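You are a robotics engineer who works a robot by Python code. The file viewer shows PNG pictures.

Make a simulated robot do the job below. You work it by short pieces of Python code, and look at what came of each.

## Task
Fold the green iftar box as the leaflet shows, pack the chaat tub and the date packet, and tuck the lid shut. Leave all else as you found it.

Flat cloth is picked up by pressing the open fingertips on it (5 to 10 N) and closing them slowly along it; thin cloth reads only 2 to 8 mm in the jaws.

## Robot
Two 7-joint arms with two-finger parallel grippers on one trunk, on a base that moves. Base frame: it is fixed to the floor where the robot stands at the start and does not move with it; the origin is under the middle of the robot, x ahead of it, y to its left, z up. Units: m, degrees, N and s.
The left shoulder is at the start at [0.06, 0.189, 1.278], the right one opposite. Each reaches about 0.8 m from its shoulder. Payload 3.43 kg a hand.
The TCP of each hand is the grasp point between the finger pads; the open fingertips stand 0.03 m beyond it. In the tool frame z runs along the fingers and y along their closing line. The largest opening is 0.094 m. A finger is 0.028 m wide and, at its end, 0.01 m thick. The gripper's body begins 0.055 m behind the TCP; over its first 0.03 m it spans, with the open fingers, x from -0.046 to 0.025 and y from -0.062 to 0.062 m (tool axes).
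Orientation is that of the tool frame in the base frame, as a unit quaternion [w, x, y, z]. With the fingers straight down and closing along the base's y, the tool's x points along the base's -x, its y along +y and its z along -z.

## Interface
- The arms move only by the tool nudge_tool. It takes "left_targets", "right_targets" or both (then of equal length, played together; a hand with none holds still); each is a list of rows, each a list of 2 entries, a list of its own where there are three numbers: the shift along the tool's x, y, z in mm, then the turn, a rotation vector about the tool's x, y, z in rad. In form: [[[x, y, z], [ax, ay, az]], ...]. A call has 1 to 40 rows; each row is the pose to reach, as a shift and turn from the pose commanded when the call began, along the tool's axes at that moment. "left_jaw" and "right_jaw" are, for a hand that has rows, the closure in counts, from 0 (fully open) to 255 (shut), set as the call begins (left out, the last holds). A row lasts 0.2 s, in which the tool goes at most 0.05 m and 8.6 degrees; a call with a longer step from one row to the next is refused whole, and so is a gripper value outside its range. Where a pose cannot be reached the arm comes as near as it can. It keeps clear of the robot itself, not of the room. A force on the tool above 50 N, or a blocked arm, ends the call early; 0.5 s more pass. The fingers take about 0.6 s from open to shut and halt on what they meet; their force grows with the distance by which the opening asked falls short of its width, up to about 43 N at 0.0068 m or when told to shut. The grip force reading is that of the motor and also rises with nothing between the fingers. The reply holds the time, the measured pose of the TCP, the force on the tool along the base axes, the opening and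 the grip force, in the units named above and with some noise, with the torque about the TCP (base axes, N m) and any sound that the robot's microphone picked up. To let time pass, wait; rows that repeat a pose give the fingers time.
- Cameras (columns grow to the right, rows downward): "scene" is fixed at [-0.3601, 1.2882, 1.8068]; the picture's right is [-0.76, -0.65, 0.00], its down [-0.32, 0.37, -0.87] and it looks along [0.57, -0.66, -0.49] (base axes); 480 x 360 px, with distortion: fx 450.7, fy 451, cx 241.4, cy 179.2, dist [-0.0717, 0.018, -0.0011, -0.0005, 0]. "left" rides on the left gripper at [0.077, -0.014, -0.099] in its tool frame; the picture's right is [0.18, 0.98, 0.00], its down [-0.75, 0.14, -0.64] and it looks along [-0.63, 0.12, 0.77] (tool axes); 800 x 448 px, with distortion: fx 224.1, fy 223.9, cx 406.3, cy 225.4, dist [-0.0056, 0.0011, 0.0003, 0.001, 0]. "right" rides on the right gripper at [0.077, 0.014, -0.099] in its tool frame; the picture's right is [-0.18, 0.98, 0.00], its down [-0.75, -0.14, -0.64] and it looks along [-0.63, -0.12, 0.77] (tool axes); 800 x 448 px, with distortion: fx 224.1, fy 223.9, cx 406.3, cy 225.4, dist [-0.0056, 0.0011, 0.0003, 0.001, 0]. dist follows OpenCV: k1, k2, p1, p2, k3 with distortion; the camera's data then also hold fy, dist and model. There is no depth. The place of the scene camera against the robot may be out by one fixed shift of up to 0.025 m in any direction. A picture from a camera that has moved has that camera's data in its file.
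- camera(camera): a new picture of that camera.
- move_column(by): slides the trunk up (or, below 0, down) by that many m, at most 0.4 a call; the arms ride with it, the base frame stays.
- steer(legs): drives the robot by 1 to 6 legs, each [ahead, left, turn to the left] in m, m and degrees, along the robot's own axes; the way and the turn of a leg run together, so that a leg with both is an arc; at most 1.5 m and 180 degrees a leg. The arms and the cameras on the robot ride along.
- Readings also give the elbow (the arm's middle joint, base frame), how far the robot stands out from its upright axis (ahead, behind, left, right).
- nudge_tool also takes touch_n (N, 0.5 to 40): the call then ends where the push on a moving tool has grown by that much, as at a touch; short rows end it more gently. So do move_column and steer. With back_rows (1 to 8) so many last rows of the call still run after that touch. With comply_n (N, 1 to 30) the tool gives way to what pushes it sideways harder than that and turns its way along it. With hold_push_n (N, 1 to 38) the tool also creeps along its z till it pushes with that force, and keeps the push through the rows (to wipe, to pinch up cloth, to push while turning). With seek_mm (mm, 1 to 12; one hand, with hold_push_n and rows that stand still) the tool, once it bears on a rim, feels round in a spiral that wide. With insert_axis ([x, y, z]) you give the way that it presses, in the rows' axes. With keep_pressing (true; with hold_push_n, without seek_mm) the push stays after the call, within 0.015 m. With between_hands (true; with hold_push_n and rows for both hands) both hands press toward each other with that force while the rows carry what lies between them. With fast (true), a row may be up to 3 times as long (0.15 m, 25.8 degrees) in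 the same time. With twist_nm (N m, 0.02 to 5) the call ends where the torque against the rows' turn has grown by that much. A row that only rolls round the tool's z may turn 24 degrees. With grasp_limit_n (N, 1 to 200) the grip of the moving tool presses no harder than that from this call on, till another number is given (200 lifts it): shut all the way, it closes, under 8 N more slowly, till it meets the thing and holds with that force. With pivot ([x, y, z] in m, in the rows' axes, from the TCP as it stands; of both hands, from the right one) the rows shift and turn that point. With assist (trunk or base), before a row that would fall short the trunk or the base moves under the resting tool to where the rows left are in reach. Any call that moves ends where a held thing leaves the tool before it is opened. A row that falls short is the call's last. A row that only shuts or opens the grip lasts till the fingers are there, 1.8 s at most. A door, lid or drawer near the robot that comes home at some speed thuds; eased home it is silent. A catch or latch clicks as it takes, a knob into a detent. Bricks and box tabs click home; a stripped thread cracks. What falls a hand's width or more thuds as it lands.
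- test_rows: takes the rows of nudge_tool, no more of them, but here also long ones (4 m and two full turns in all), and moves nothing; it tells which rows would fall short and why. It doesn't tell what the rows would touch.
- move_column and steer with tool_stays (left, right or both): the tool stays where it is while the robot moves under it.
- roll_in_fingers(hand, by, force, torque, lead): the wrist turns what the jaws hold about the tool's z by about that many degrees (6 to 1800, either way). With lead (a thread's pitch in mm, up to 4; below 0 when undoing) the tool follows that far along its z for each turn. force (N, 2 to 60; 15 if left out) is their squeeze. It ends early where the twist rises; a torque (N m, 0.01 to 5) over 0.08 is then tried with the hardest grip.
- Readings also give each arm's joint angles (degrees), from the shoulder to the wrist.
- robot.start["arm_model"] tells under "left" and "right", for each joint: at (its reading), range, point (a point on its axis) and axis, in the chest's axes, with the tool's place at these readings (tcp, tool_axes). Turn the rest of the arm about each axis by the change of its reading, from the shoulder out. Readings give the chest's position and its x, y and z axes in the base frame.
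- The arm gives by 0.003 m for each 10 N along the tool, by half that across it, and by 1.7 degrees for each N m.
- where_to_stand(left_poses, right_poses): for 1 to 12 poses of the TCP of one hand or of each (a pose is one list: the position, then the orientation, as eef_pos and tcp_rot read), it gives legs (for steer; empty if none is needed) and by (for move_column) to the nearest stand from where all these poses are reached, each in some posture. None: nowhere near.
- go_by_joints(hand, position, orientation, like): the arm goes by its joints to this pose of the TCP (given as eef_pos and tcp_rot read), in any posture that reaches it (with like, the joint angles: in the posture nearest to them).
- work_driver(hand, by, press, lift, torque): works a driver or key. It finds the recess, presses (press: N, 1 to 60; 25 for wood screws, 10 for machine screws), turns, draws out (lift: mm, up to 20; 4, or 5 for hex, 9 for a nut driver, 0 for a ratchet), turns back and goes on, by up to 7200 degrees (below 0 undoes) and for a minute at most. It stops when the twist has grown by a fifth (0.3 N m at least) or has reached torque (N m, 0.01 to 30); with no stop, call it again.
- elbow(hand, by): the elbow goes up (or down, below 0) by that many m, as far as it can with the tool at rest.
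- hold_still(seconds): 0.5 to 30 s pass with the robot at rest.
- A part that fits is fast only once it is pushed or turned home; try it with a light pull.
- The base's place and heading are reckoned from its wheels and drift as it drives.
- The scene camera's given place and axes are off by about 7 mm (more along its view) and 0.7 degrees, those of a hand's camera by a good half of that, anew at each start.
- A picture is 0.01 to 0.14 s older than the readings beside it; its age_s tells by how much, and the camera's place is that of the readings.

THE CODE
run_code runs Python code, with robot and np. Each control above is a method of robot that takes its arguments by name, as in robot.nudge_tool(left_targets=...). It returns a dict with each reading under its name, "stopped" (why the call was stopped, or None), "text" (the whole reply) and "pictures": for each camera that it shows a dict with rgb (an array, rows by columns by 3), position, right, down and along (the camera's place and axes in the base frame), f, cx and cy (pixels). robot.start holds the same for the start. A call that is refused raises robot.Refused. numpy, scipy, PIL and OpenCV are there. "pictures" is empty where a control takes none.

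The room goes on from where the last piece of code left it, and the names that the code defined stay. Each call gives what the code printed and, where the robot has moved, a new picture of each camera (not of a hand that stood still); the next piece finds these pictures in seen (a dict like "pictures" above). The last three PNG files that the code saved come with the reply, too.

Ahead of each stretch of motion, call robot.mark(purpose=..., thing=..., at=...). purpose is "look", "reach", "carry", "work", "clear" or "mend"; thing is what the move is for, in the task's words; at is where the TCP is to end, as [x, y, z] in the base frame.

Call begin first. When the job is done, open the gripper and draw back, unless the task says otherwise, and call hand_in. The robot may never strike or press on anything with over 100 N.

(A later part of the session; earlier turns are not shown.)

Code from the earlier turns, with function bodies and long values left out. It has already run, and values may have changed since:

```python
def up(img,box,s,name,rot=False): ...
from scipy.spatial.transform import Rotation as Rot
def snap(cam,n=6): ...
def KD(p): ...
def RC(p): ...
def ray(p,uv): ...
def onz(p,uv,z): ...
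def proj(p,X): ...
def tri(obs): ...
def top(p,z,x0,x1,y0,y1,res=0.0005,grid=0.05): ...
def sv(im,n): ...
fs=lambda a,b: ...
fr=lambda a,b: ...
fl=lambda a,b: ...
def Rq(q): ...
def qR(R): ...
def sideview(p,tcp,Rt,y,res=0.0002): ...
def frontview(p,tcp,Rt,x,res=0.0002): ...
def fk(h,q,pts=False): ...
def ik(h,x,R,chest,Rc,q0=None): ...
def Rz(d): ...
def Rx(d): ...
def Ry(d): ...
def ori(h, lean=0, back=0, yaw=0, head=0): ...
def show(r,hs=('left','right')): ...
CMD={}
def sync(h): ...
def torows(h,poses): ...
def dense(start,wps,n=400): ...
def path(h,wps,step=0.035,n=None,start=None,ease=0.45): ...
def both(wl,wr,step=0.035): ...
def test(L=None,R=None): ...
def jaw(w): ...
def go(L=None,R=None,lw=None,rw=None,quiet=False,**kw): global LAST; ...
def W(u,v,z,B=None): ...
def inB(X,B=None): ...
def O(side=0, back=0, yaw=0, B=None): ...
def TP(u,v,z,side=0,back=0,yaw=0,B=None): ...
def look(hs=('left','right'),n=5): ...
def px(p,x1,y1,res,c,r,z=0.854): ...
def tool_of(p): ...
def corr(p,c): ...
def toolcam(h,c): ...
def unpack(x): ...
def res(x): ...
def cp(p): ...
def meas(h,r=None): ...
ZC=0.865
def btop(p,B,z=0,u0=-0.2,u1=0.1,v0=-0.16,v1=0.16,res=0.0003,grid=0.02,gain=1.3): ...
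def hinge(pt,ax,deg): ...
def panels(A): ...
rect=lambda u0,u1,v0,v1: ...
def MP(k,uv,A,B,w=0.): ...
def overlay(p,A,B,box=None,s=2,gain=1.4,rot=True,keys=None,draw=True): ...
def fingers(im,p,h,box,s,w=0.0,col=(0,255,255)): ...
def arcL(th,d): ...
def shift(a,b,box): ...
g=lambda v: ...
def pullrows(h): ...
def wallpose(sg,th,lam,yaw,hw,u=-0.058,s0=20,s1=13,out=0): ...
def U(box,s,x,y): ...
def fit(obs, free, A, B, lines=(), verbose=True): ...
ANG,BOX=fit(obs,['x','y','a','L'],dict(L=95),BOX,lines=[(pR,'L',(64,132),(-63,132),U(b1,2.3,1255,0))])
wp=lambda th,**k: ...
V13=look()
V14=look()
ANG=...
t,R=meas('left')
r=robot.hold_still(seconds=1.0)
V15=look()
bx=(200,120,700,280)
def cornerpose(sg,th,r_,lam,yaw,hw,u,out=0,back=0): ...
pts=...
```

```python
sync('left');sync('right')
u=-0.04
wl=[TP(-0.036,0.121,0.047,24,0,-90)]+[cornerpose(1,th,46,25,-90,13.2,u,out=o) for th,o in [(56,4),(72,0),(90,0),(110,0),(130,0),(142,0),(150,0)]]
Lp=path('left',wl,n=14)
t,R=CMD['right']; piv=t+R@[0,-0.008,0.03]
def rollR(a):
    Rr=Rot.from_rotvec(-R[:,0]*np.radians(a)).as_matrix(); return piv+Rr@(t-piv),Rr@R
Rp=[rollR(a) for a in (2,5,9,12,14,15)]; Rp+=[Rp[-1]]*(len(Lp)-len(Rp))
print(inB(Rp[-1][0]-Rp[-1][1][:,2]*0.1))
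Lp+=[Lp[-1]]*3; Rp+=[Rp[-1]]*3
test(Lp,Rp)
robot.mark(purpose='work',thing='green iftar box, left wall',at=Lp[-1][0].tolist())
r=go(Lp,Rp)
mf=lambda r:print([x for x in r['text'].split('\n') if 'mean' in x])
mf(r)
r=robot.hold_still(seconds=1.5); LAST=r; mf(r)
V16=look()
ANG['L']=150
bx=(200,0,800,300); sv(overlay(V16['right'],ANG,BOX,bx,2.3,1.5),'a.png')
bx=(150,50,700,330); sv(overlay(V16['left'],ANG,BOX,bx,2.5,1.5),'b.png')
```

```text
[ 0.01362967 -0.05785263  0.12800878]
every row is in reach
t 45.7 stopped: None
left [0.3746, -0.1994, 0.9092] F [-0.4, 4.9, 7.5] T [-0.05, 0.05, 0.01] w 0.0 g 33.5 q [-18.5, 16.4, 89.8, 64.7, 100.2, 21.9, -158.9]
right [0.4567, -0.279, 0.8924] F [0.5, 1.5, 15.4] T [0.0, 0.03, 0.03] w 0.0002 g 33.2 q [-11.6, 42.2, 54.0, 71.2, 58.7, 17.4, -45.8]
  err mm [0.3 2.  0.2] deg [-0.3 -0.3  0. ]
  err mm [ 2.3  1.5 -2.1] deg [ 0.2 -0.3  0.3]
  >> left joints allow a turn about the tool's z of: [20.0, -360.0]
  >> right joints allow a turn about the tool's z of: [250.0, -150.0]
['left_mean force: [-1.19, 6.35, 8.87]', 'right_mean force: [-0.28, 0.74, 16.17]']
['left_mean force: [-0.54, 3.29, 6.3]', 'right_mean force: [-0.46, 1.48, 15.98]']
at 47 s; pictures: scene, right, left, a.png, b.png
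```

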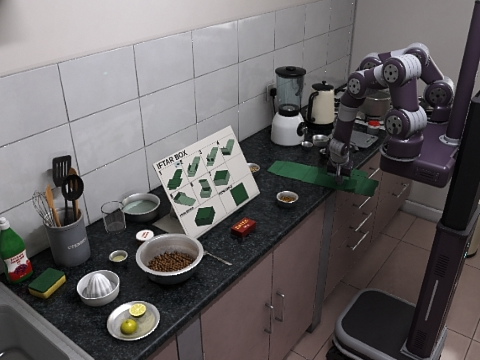

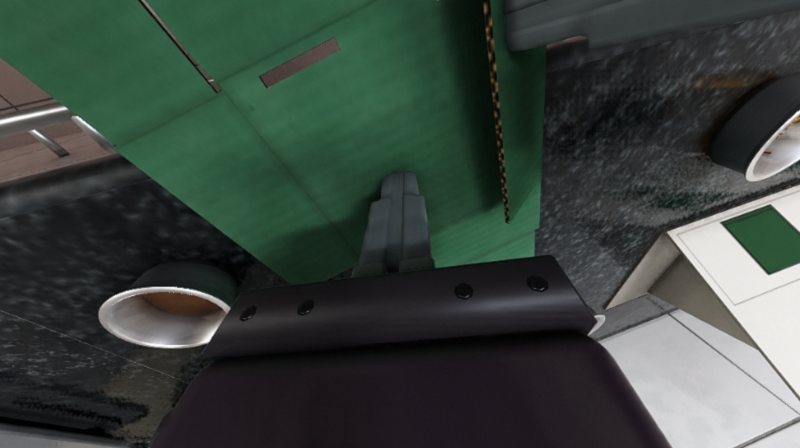

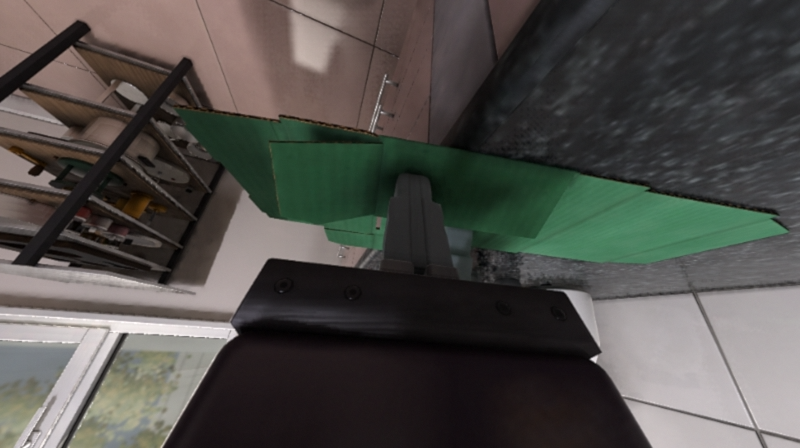

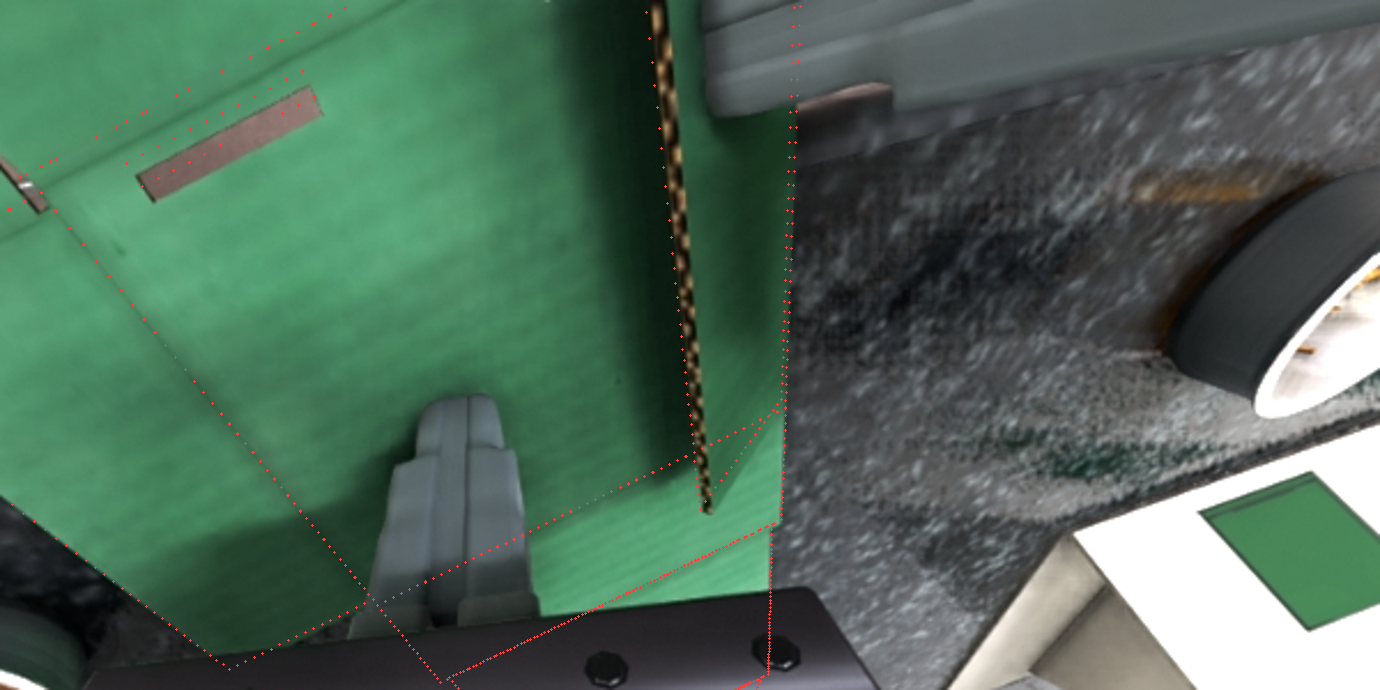

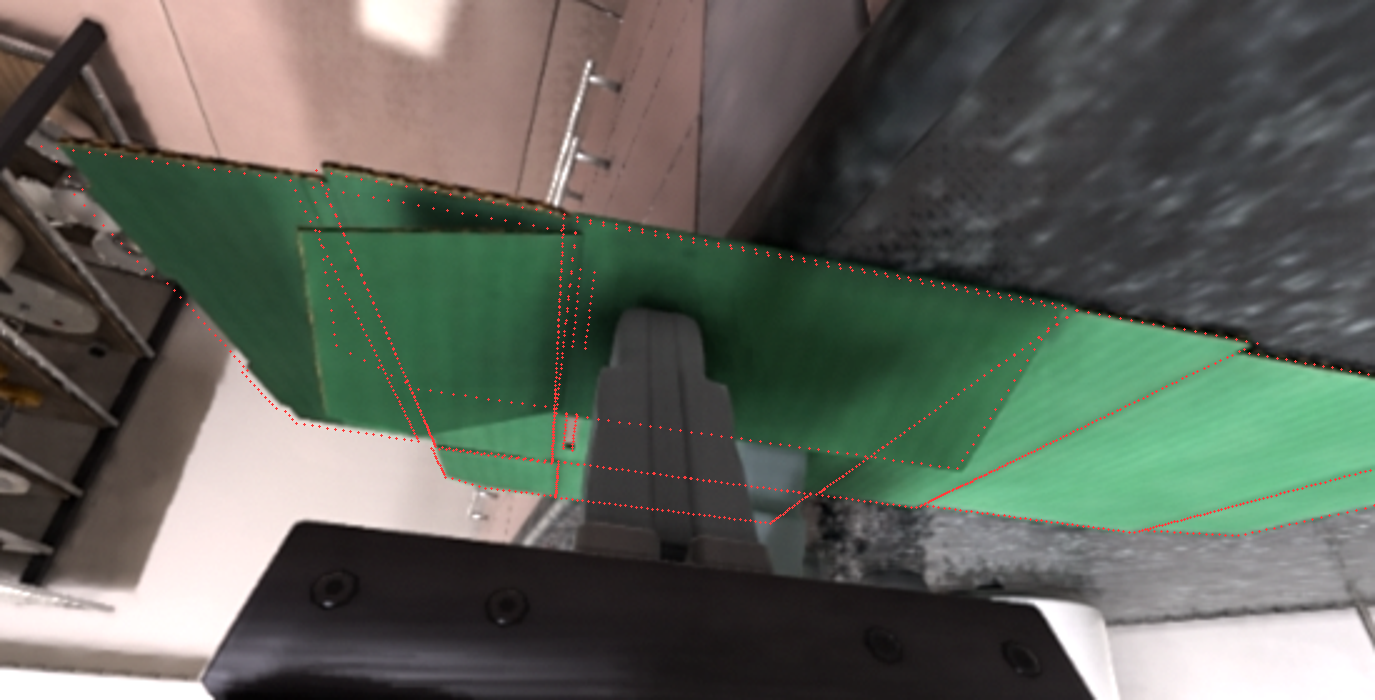

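```python
sync('left')
pts=path('left',[cornerpose(1,th,45,25,-90,13.2,u,out=o) for th,o in [(135,0),(115,0),(95,0),(80,1),(70,4)]],n=8)
robot.mark(purpose='clear',thing='green iftar box, left wall',at=pts[-1][0].tolist())
r=go(pts+[pts[-1]]*2); mf(r)
V17=look()
ANG['L']=90
bx=(200,0,800,300); sv(overlay(V17['right'],ANG,BOX,bx,2.3,1.5),'a.png')
bx=(150,50,700,330); sv(overlay(V17['left'],ANG,BOX,bx,2.5,1.5),'b.png')
```

```text
t 49.4 stopped: None
left [0.3605, -0.1475, 0.926] F [0.3, 0.0, -0.6] T [-0.01, 0.01, -0.02] w 0.0 g 33.3 q [-7.3, 10.3, 89.0, 74.4, 94.6, 23.5, -164.8]
  err mm [ 1.3 -2.5  0.7] deg [ 0.1 -0.   0.1]
  >> left joints allow a turn about the tool's z of: [10.0, -360.0]
['left_mean force: [-0.34, 0.31, 0.21]', 'right_mean force: [-1.42, 1.27, 16.64]']
at 49 s; pictures: scene, left, a.png, b.png
```

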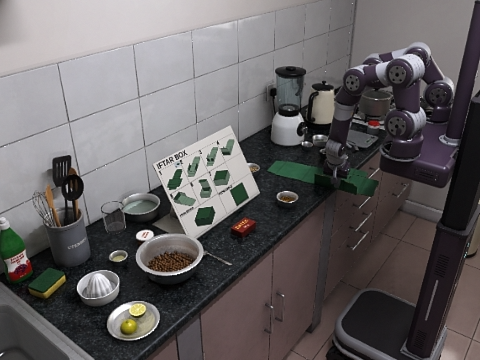

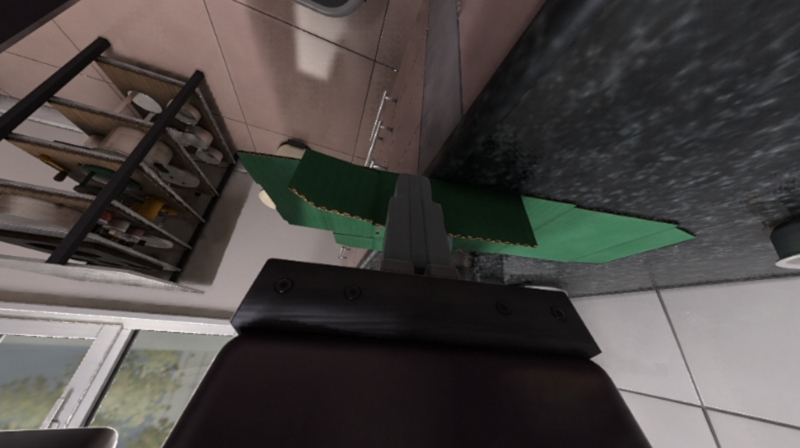

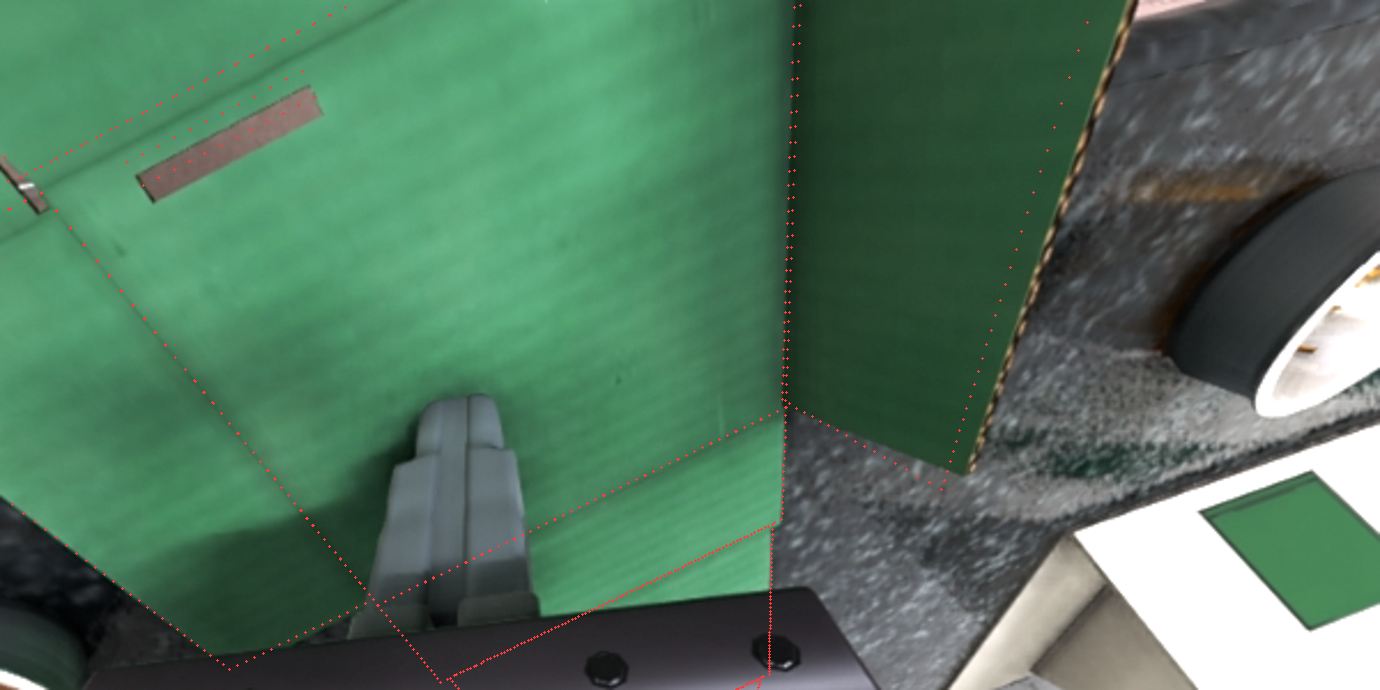

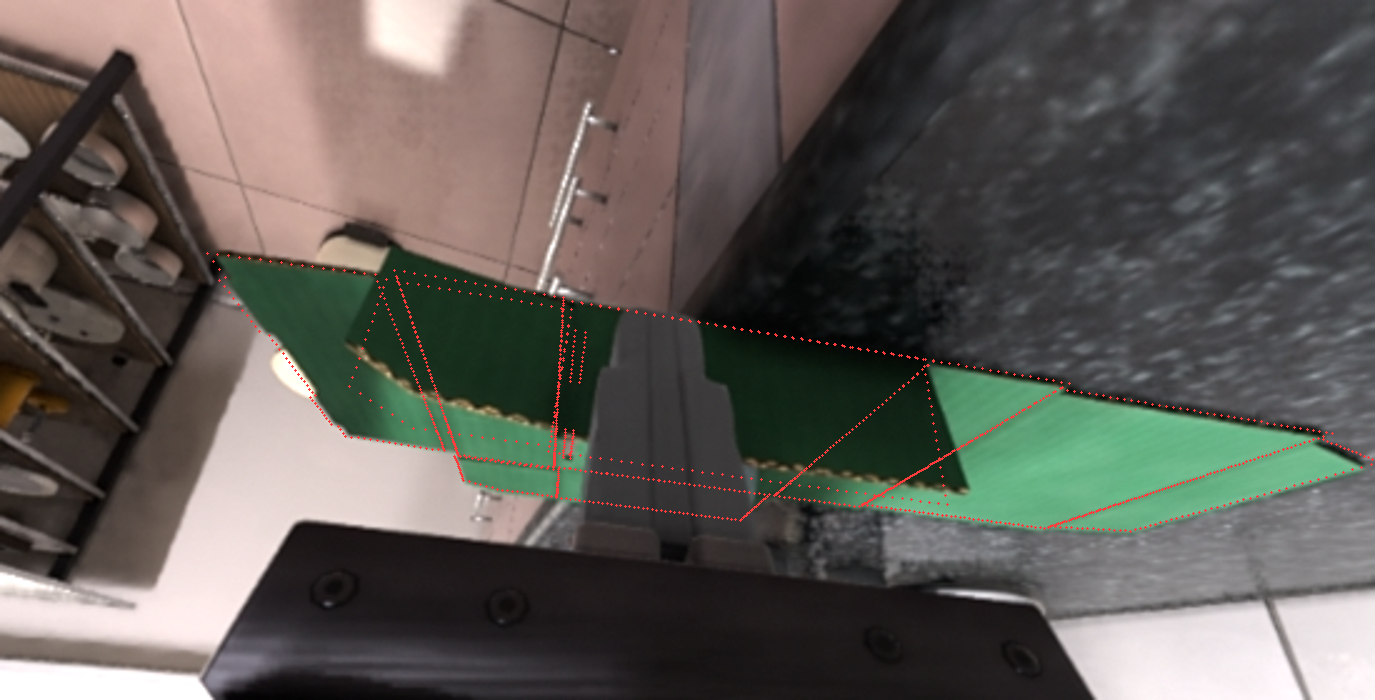

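```python
b1=(200,0);b2=(150,50);pR=V17['right'];pL=V17['left']
obs=[(pR,'base',(-61.2,-60.2),U(b1,2.3,136,176)),(pR,'base',(-57.3,-60.2),U(b1,2.3,154,202)),(pR,'base',(-57.3,-23.8),U(b1,2.3,323,112)),(pR,'base',(-61.2,-23.8),U(b1,2.3,309,86)),
(pR,'L',(64.3,76.5),U(b1,2.3,786,405)),(pR,'L',(64.3,132),U(b1,2.3,965,474)),(pL,'L',(64.3,132,-0.7),U(b2,2.5,968,492)),(pL,'eL',(-122.7,120,-0.7),U(b2,2.5,347,345)),(pL,'eL',(-122.7,80,-1.5),U(b2,2.5,392,247))]
ANG,BOX=fit(obs,['x','y','a','L','eL'],ANG,BOX,lines=[(pR,'L',(64,132),(-63,132),U(b1,2.3,1126,8))])
t,R=meas('left'); print(inB(t+R@[-0.0132,0,0.03]),inB(meas('right')[0]))
pR=V16['right']
fit([(pR,'L',(64.3,132),U(b1,2.3,703,514))],['L'],dict(L=148),BOX,lines=[(pR,'L',(64,132),(-63,132),U(b1,2.3,651,8))])
up(np.clip(V13['right']['rgb']*1.5,0,255).astype(np.uint8),(520,0,600,120),9,'a.png')
```

```text
{'x': 431.6, 'y': -252.5, 'a': 14.8, 'L': 82.3, 'eL': -12.0} res [ 0.6  0.7 -0.5 -0.9 -0.8 -0.   0.4  0.4 -1.4 -0.3  0.5  3.   1.1  1.3
 -1.5  0.7 -1.5 -0.6 -0.7]
[-0.04144908  0.09346487  0.0402804 ] [ 0.01867775 -0.03216734  0.02933258]
{'L': 149.3} res [0.2 0.1 0.2]
at 49 s; pictures: a.png
```

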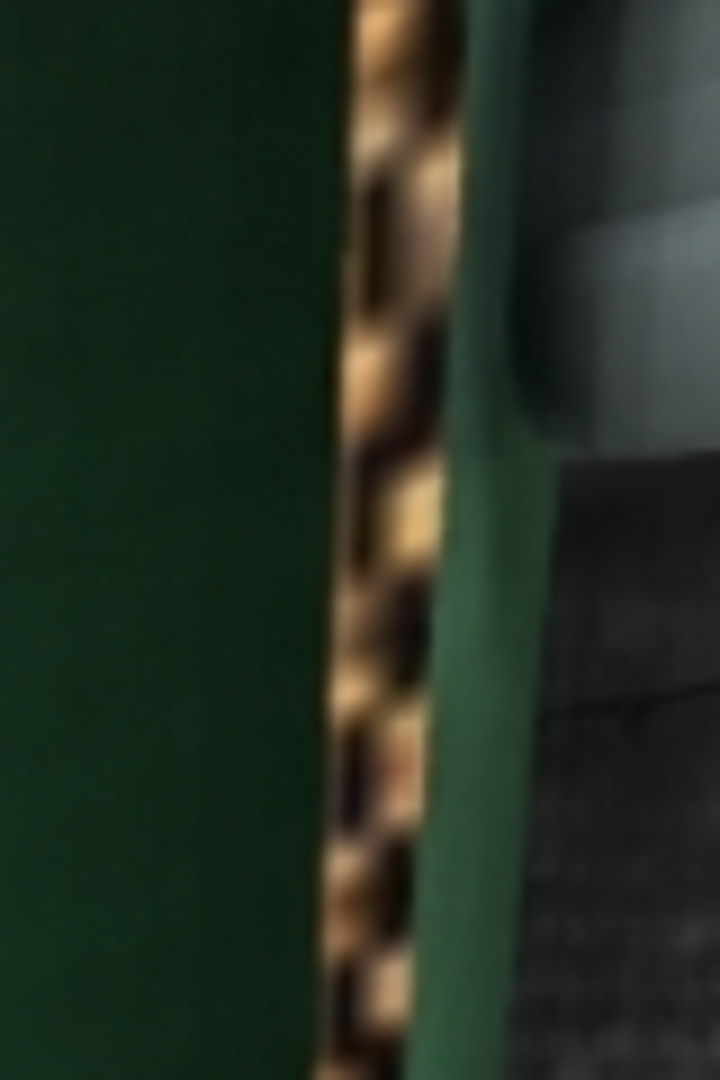

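```python
HZ=-1.25
sync('left');sync('right')
B2=dict(c=BOX['c'].copy(),a=5.0,z=ZC)
def TPo(u,v,z,R): return W(u,v,z)-R[:,2]*0.03,R
Rr=O(-25,0,0,B2)
wl=[TP(-0.040,0.104,0.066,24,0,-90),TP(-0.018,0.072,0.078,22,0,-90),TP(0.016,0.034,0.052,20,0,-90),TP(0.024,0.030,0.008,20,0,-90)]
wr=[TP(0.012,-0.04,0.018,-16,0,-10),TPo(-0.05,-0.125,0.024,Rr),TPo(-0.088,-0.150,0.010,Rr),TPo(-0.092,-0.141,-0.019,Rr)]
Lp,Rp=both(wl,wr,0.027); print(len(Lp)); test(Lp,Rp)
for a,b in zip(Lp,Rp): print((inB(a[0]+a[1][:,2]*0.03)*1000).round(0),(inB(b[0]+b[1][:,2]*0.03)*1000).round(0))
```

```text
10
every row is in reach
[-41. 105.  47.] [ 16. -32.  12.]
[-40. 104.  63.] [  8. -47.  19.]
[-33.  94.  74.] [ -2. -66.  21.]
[-22.  77.  78.] [-16. -86.  22.]
[-9. 60. 75.] [ -32. -106.   23.]
[ 4. 45. 67.] [ -49. -124.   24.]
[15. 34. 54.] [ -68. -140.   21.]
[21. 31. 36.] [ -86. -150.   12.]
[23. 30. 20.] [ -92. -146.   -5.]
[24. 30.  8.] [ -92. -141.  -19.]
at 49 s; pictures: scene
```

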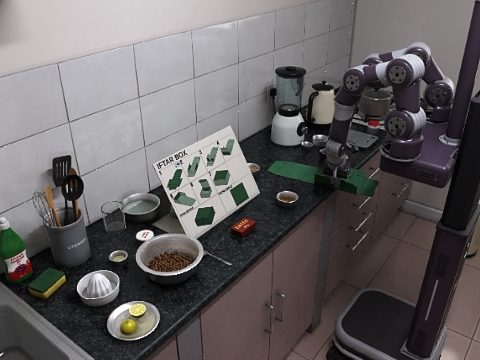

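```python
CMD['right']=(CMD['right'][0]+[0,0,-0.0045],CMD['right'][1])
robot.mark(purpose='reach',thing='green iftar box, right wall',at=wr[-1][0].tolist())
r=go(Lp,Rp)
V18=look()
print(inB(meas('left')[0]),inB(meas('right')[0]),inB(wr[-1][0]))
bx=(100,0,800,330); sv(overlay(V18['right'],ANG,BOX,bx,2,1.5),'a.png')
bx=(50,0,750,330); sv(overlay(V18['left'],ANG,BOX,bx,2,1.5),'b.png')
```

```text
t 52.5 stopped: None
left [0.445, -0.2072, 0.8992] F [0.0, -0.6, -0.7] T [0.0, -0.01, 0.02] w 0.0 g 33.0 q [-19.0, 36.4, 62.7, 67.2, 78.5, 17.3, -136.4]
right [0.3792, -0.4247, 0.8695] F [-0.6, 0.0, 0.9] T [0.0, 0.03, -0.01] w 0.0002 g 32.8 q [21.2, 33.0, 77.8, 64.2, 58.1, 27.2, -79.8]
  err mm [ 1.  -1.  -2.5] deg [ 0.2  0.2 -0.2]
  err mm [-1.6 -0.7 -0.7] deg [-0.   0.1  0.1]
  >> left joints allow a turn about the tool's z of: [70.0, -350.0]
  >> right joints allow a turn about the tool's z of: [300.0, -100.0]
[0.02470982 0.03900009 0.03372287] [-0.09584908 -0.1537457   0.00746781] [-0.09416059 -0.15349309  0.00818923]
at 53 s; pictures: scene, right, left, a.png, b.png
```

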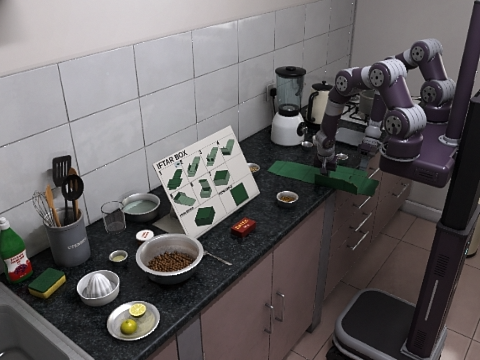

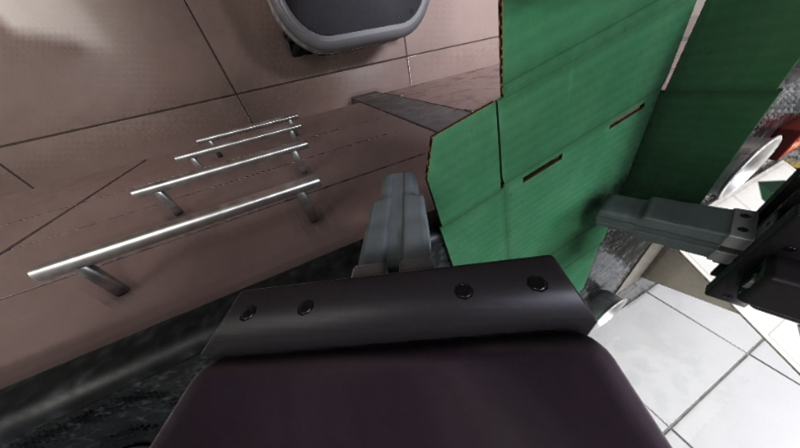

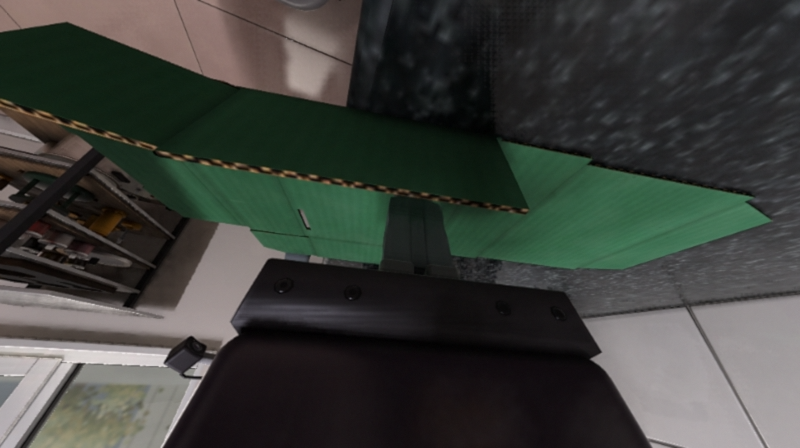

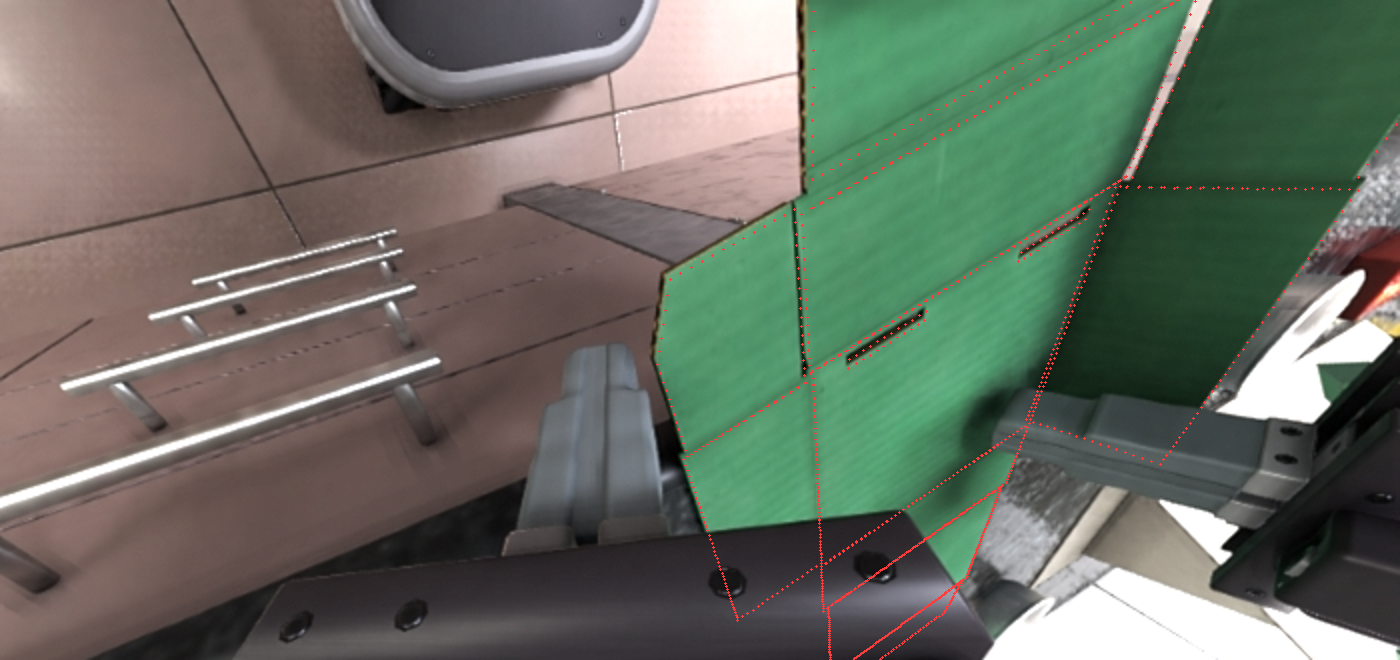

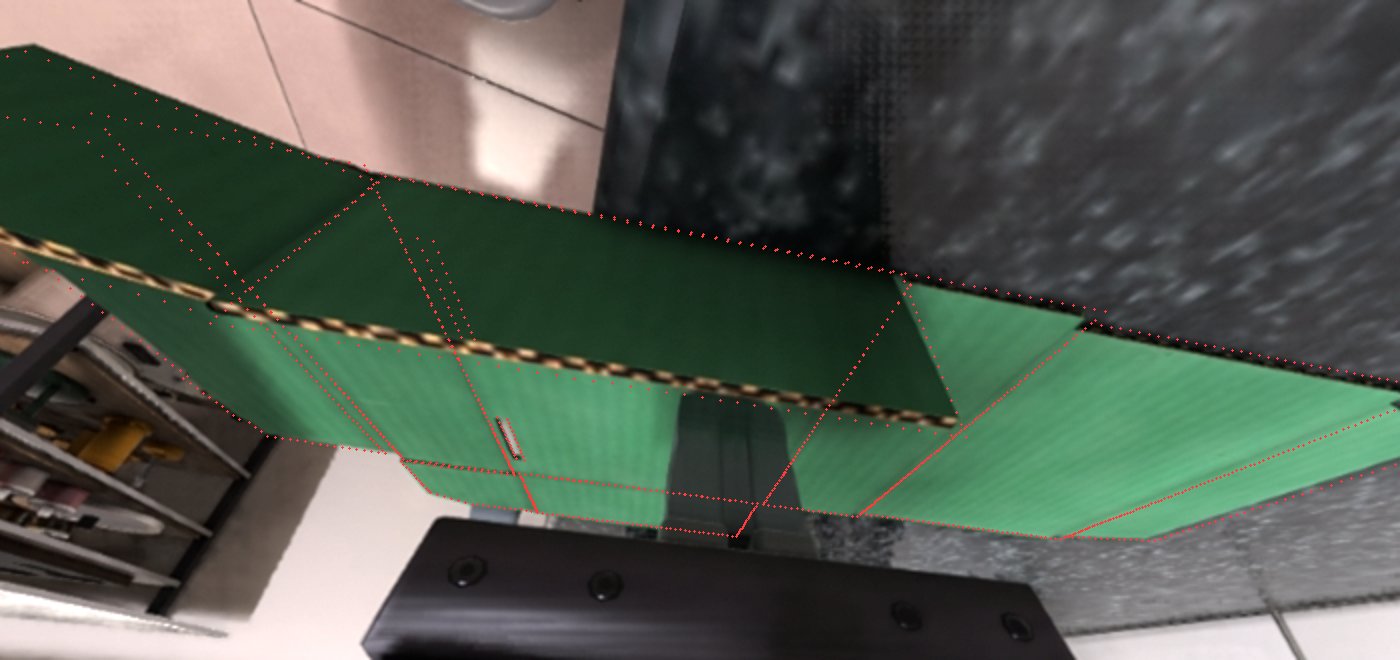

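```python
sync('left');sync('right')
robot.mark(purpose='mend',thing='green iftar box',at=CMD['right'][0].tolist())
r=go([CMD['left']]*2,hold_push_n=3,keep_pressing=True)
t,R=meas('left'); Pw=t+R@[0.0132,0,0.03]; Pb=inB(Pw); print(Pb)
def rotB(d):
    a=BOX['a']+d; return dict(c=(Pw-Rz(a)@Pb)[:2],a=a,z=ZC)
wr=[(W(-0.093,v,-0.019,rotB(d))-Rr[:,2]*0.03,Rr) for d,v in [(0,-0.1355),(-3,-0.135),(-6,-0.134),(-9.8,-0.133)]]
robot.mark(purpose='mend',thing='green iftar box',at=wr[-1][0].tolist())
r=go(R=path('right',wr,n=6))
BOX=rotB(-9.8); print(BOX)
V19=look()
bx=(100,0,800,330); sv(overlay(V19['right'],ANG,BOX,bx,2,1.5),'a.png')
```

```text
t 53.4 stopped: None
left [0.4441, -0.2075, 0.8969] F [0.7, -0.5, 0.4] T [-0.02, 0.02, -0.02] w 0.0 g 32.8 q [-19.0, 36.8, 62.8, 66.8, 78.6, 17.3, -136.4]
  err mm [ 0.4 -1.  -0.9] deg [ 0.1 -0.  -0. ]
  >> left joints allow a turn about the tool's z of: [70.0, -350.0]
[0.02478859 0.04032589 0.00011606]
t 55.0 stopped: None
right [0.3444, -0.4031, 0.8712] F [0.1, -1.0, 0.3] T [-0.04, 0.01, 0.03] w 0.0002 g 33.0 q [18.7, 26.7, 86.5, 66.3, 68.5, 25.1, -88.7]
  err mm [-0.4 -1.3  0.2] deg [-0.   0.1  0.1]
  >> right joints allow a turn about the tool's z of: [310.0, -90.0]
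{'c': array([ 0.4241209 , -0.24953462]), 'a': np.float64(5.0118550379865905), 'z': 0.865}
at 55 s; pictures: scene, right, left, a.png
```

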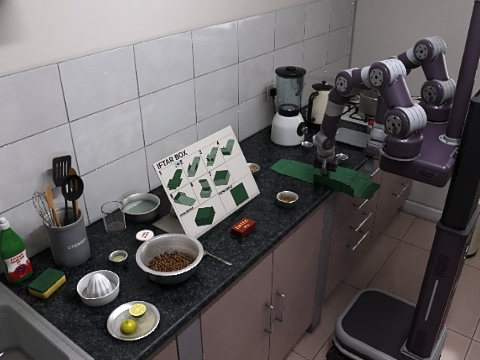

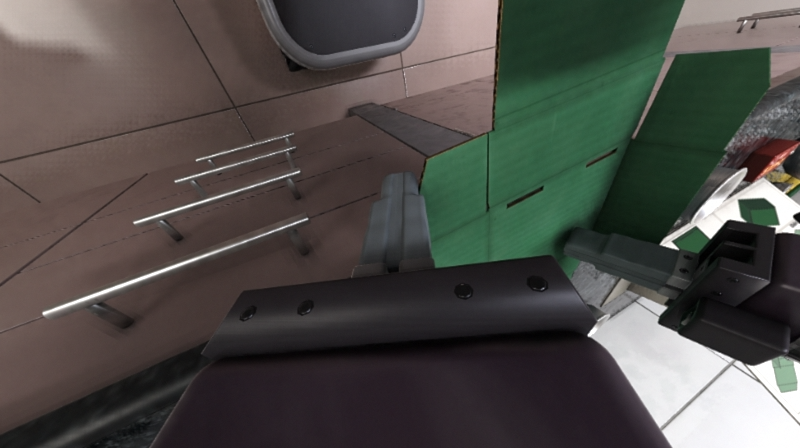

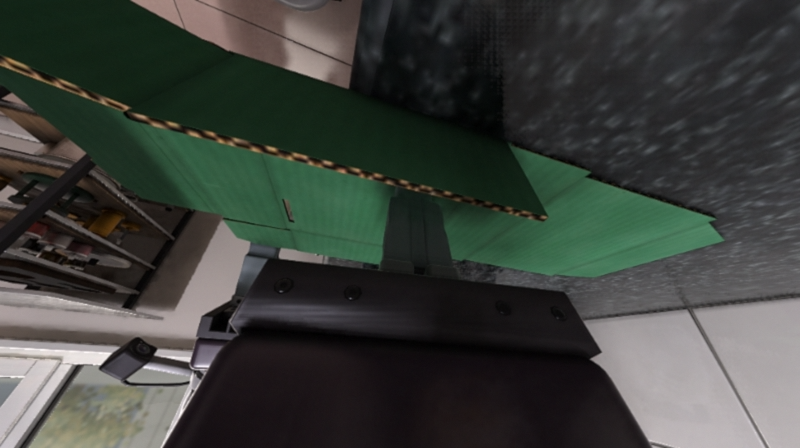

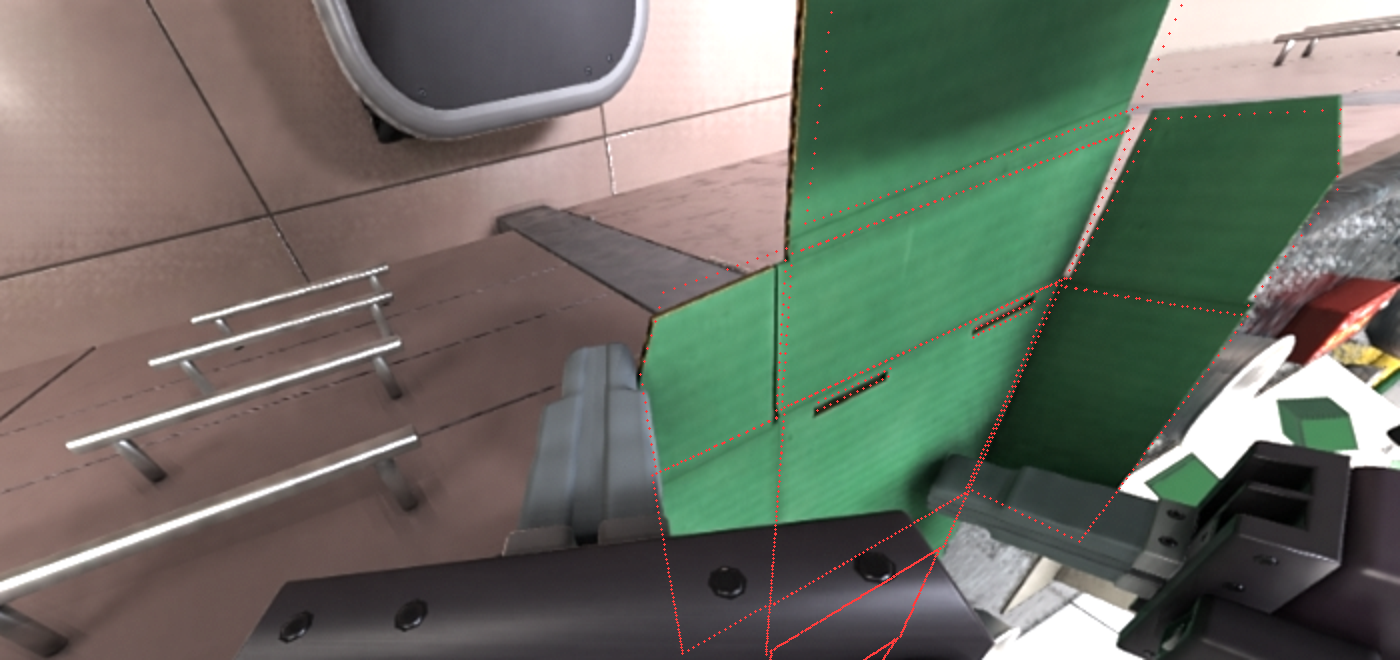

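```python
b1=(100,0);pR=V19['right'];pL=V19['left']
obs=[(pR,'base',(-59.2,-60.2),U(b1,2,815,412)),(pR,'base',(-59.2,-23.8),U(b1,2,887,375)),(pR,'base',(-59.2,23.8),U(b1,2,972,332)),(pR,'base',(-59.2,60.2),U(b1,2,1035,299)),
(pR,'eR',(-122.7,-80),U(b1,2,773,268)),(pR,'eR',(-122.7,-120),U(b1,2,655,319)),(pL,'L',(64.3,132,-1.2),(547,218)),(pL,'B',(122.5,76.7,0),(589,175))]
ANG,BOX=fit(obs,['x','y','a','L'],ANG,BOX)
print(inB(meas('right')[0]+meas('right')[1][:,2]*0.03))
def edge_u(v,B=None):
    B=B or BOX; e=inB([0.3997,-0.259,ZC],B); return e[0]+(v-e[1])*np.tan(np.radians(B['a']-3.5))
print(edge_u(-0.14),edge_u(0),edge_u(0.08))
def wpose(sg,th,lam,yaw,hw,u,s0=17,s1=10,out=0):
    t=np.radians(th); l=np.radians(lam); sw=90-lam; ht=1.25
    P_=lambda r_:np.array([76.5+r_*np.cos(t)+ht*np.sin(t),-ht+r_*np.sin(t)-ht*np.cos(t)])
    Cc=P_(55.5)-(s0+(s1-s0)*th/sw)*np.array([np.sin(l),np.cos(l)]) if th<=sw else P_(55.5-s1)
    c=(Cc+(hw+out)*np.array([np.cos(l),-np.sin(l)]))/1000
    return TP(u,sg*c[0],c[1],sg*lam,0,yaw)
sync('right')
wq=lambda th,**k: wpose(-1,th,25,0,9.5,-0.056,s0=16,s1=10,**k)
pre=path('right',[TP(-0.088,-0.138,-0.019,-25),wq(0,out=3)],n=4)
sweep=[wq(th) for th in (1,6,14,24,36,49,63,77,91,105,118,129,136,139)]
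test(R=pre+sweep)
```

```text
{'x': 423.7, 'y': -248.8, 'a': 7.5, 'L': 78.6} res [-0.9  0.3 -0.7  0.2 -0.  -0.5 -1.4  0.4 -0.3 -1.9 -2.1 -1.6  0.7  0.9
  1.4 -3.4]
[-0.09904072 -0.13084243 -0.0188183 ]
-0.034467293191545664 -0.02461190530101022 -0.01898025507784711
every row is in reach
at 55 s; pictures: scene
```

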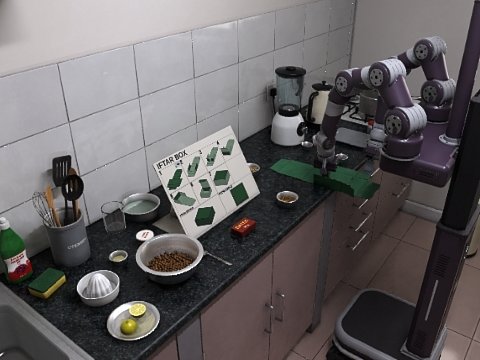

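```python
sync('left')
wq=lambda th,**k: wpose(-1,th,25,0,9.5,-0.058,s0=16,s1=10,**k)
robot.mark(purpose='work',thing='green iftar box, right wall',at=wq(140)[0].tolist())
r=go([CMD['left']]*3,hold_push_n=22,keep_pressing=True)
pre=path('right',[TP(-0.092,-0.137,-0.019,-25),wq(0,out=3)],n=3,ease=0.2)
sweep=[wq(th) for th in (2,7,15,25,37,50,64,78,92,106,119,130,137,140,140,140)]
r=go(R=pre+sweep); mf(r)
for i in range(2):
    r=robot.hold_still(seconds=1.0); LAST=r; mf(r)
V20=look()
ANG['R']=140
bx=(100,0,800,330); sv(overlay(V20['right'],ANG,BOX,bx,2,1.5),'a.png')
```

```text
t 55.8 stopped: None
left [0.4452, -0.2094, 0.8953] F [-2.8, 4.9, 20.5] T [0.22, 0.11, 0.01] w 0.0 g 33.3 q [-19.3, 38.1, 62.2, 66.0, 78.3, 17.0, -135.9]
  err mm [-0.  -0.2 -0.5] deg [ 0.1 -0.1 -0. ]
  >> left joints allow a turn about the tool's z of: [70.0, -350.0]
t 59.9 stopped: None
right [0.3753, -0.3188, 0.9148] F [0.1, -4.7, 2.0] T [-0.04, 0.06, 0.04] w 0.0002 g 33.5 q [-1.1, 20.9, 79.8, 73.3, 74.6, 25.8, -75.8]
  err mm [0.7 0.7 1.1] deg [-0.1  0.  -0.5]
  >> right joints allow a turn about the tool's z of: [290.0, -110.0]
['left_mean force: [-3.35, 5.49, 21.34]', 'right_mean force: [0.41, -5.37, 2.43]']
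['left_mean force: [-2.88, 5.13, 20.99]', 'right_mean force: [-0.19, -5.01, 2.55]']
['left_mean force: [-2.45, 5.26, 21.27]', 'right_mean force: [-0.18, -4.76, 2.68]']
at 62 s; pictures: scene, right, a.png
```

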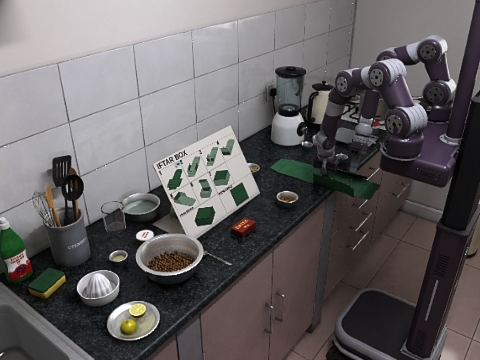

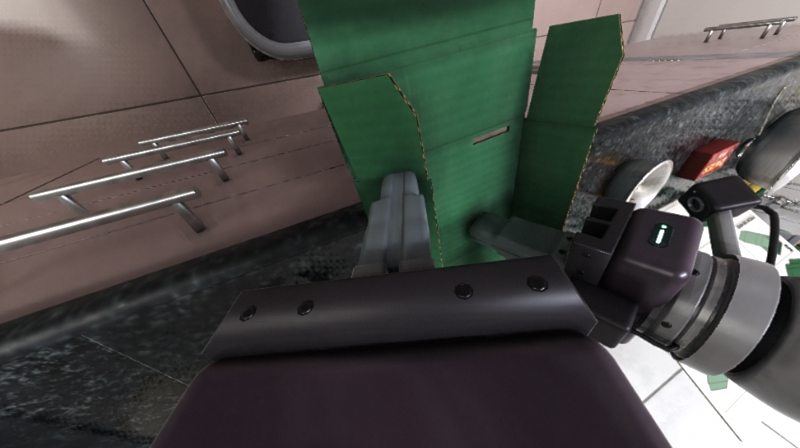

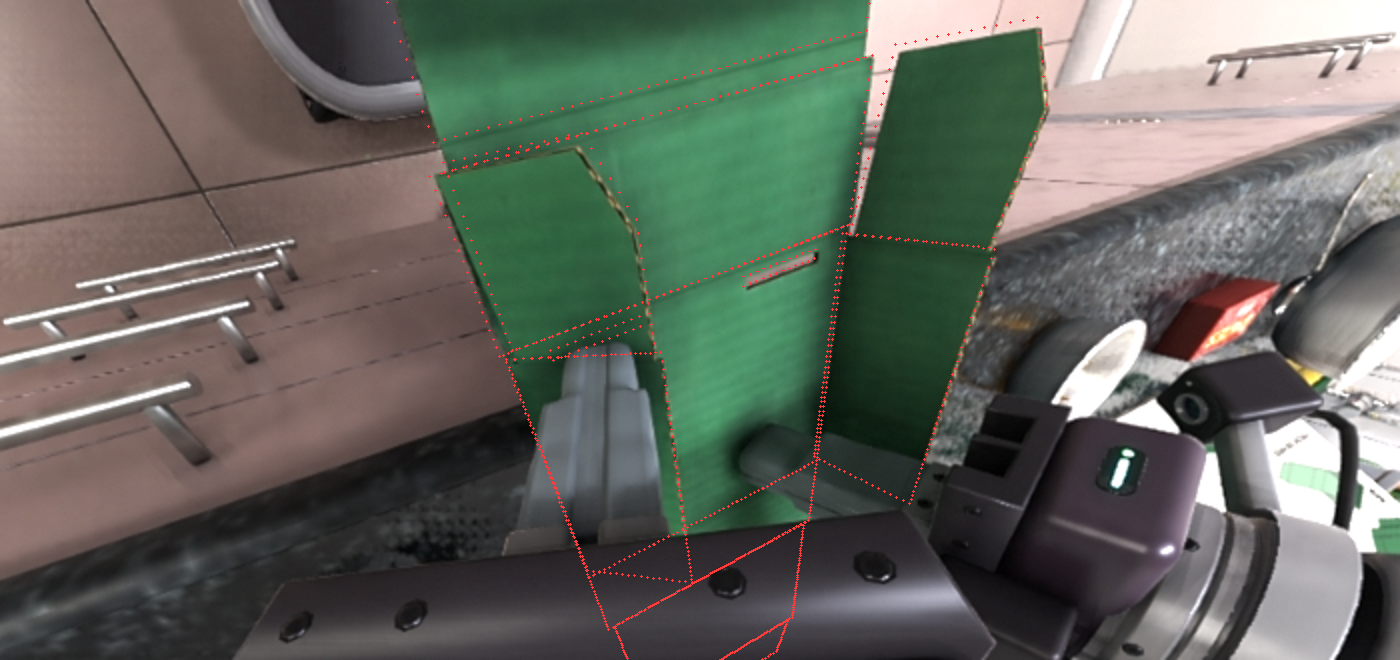

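```python
wq2=lambda th,u,**k: wpose(-1,th,25,0,9.5,u,s0=16,s1=10,**k)
robot.mark(purpose='work',thing='green iftar box, right wall',at=wq2(152,-0.05)[0].tolist())
r=go(R=[wq2(144,-0.055),wq2(149,-0.051),wq2(152,-0.049),wq2(152,-0.049),wq2(152,-0.049)]); mf(r)
V21=look(('right',))
pts=path('right',[wq2(135,-0.05),wq2(115,-0.052),wq2(95,-0.056),wq2(78,-0.064,out=2),wq2(70,-0.075,out=6)],n=8)
robot.mark(purpose='clear',thing='green iftar box, right wall',at=pts[-1][0].tolist())
r=go(R=pts)
V22=look()
bx=(100,0,800,330); ANG['R']=150; sv(overlay(V21['right'],ANG,BOX,bx,2,1.5),'b.png')
ANG['R']=82; sv(overlay(V22['right'],ANG,BOX,bx,2,1.5),'a.png')
```

```text
t 63.1 stopped: None
right [0.3829, -0.3128, 0.9102] F [-1.4, -6.8, 8.2] T [-0.01, 0.15, 0.07] w 0.0002 g 33.4 q [-2.2, 24.0, 77.9, 71.5, 73.8, 26.0, -73.9]
  err mm [-0.3 -1.   3.1] deg [ 0.   0.3 -0.1]
  >> right joints allow a turn about the tool's z of: [290.0, -110.0]
['left_mean force: [-0.81, 7.48, 20.45]', 'right_mean force: [-3.98, -8.67, 10.0]']
t 66.0 stopped: None
right [0.3654, -0.3773, 0.9241] F [-0.2, -0.5, 0.2] T [-0.03, 0.0, -0.03] w 0.0002 g 33.2 q [11.7, 18.8, 78.9, 77.4, 65.1, 26.6, -79.3]
  err mm [ 1.5  0.  -0.3] deg [-0.1  0.  -0.4]
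  >> right joints allow a turn about the tool's z of: [300.0, -100.0]
at 66 s; pictures: scene, right, b.png, a.png
```

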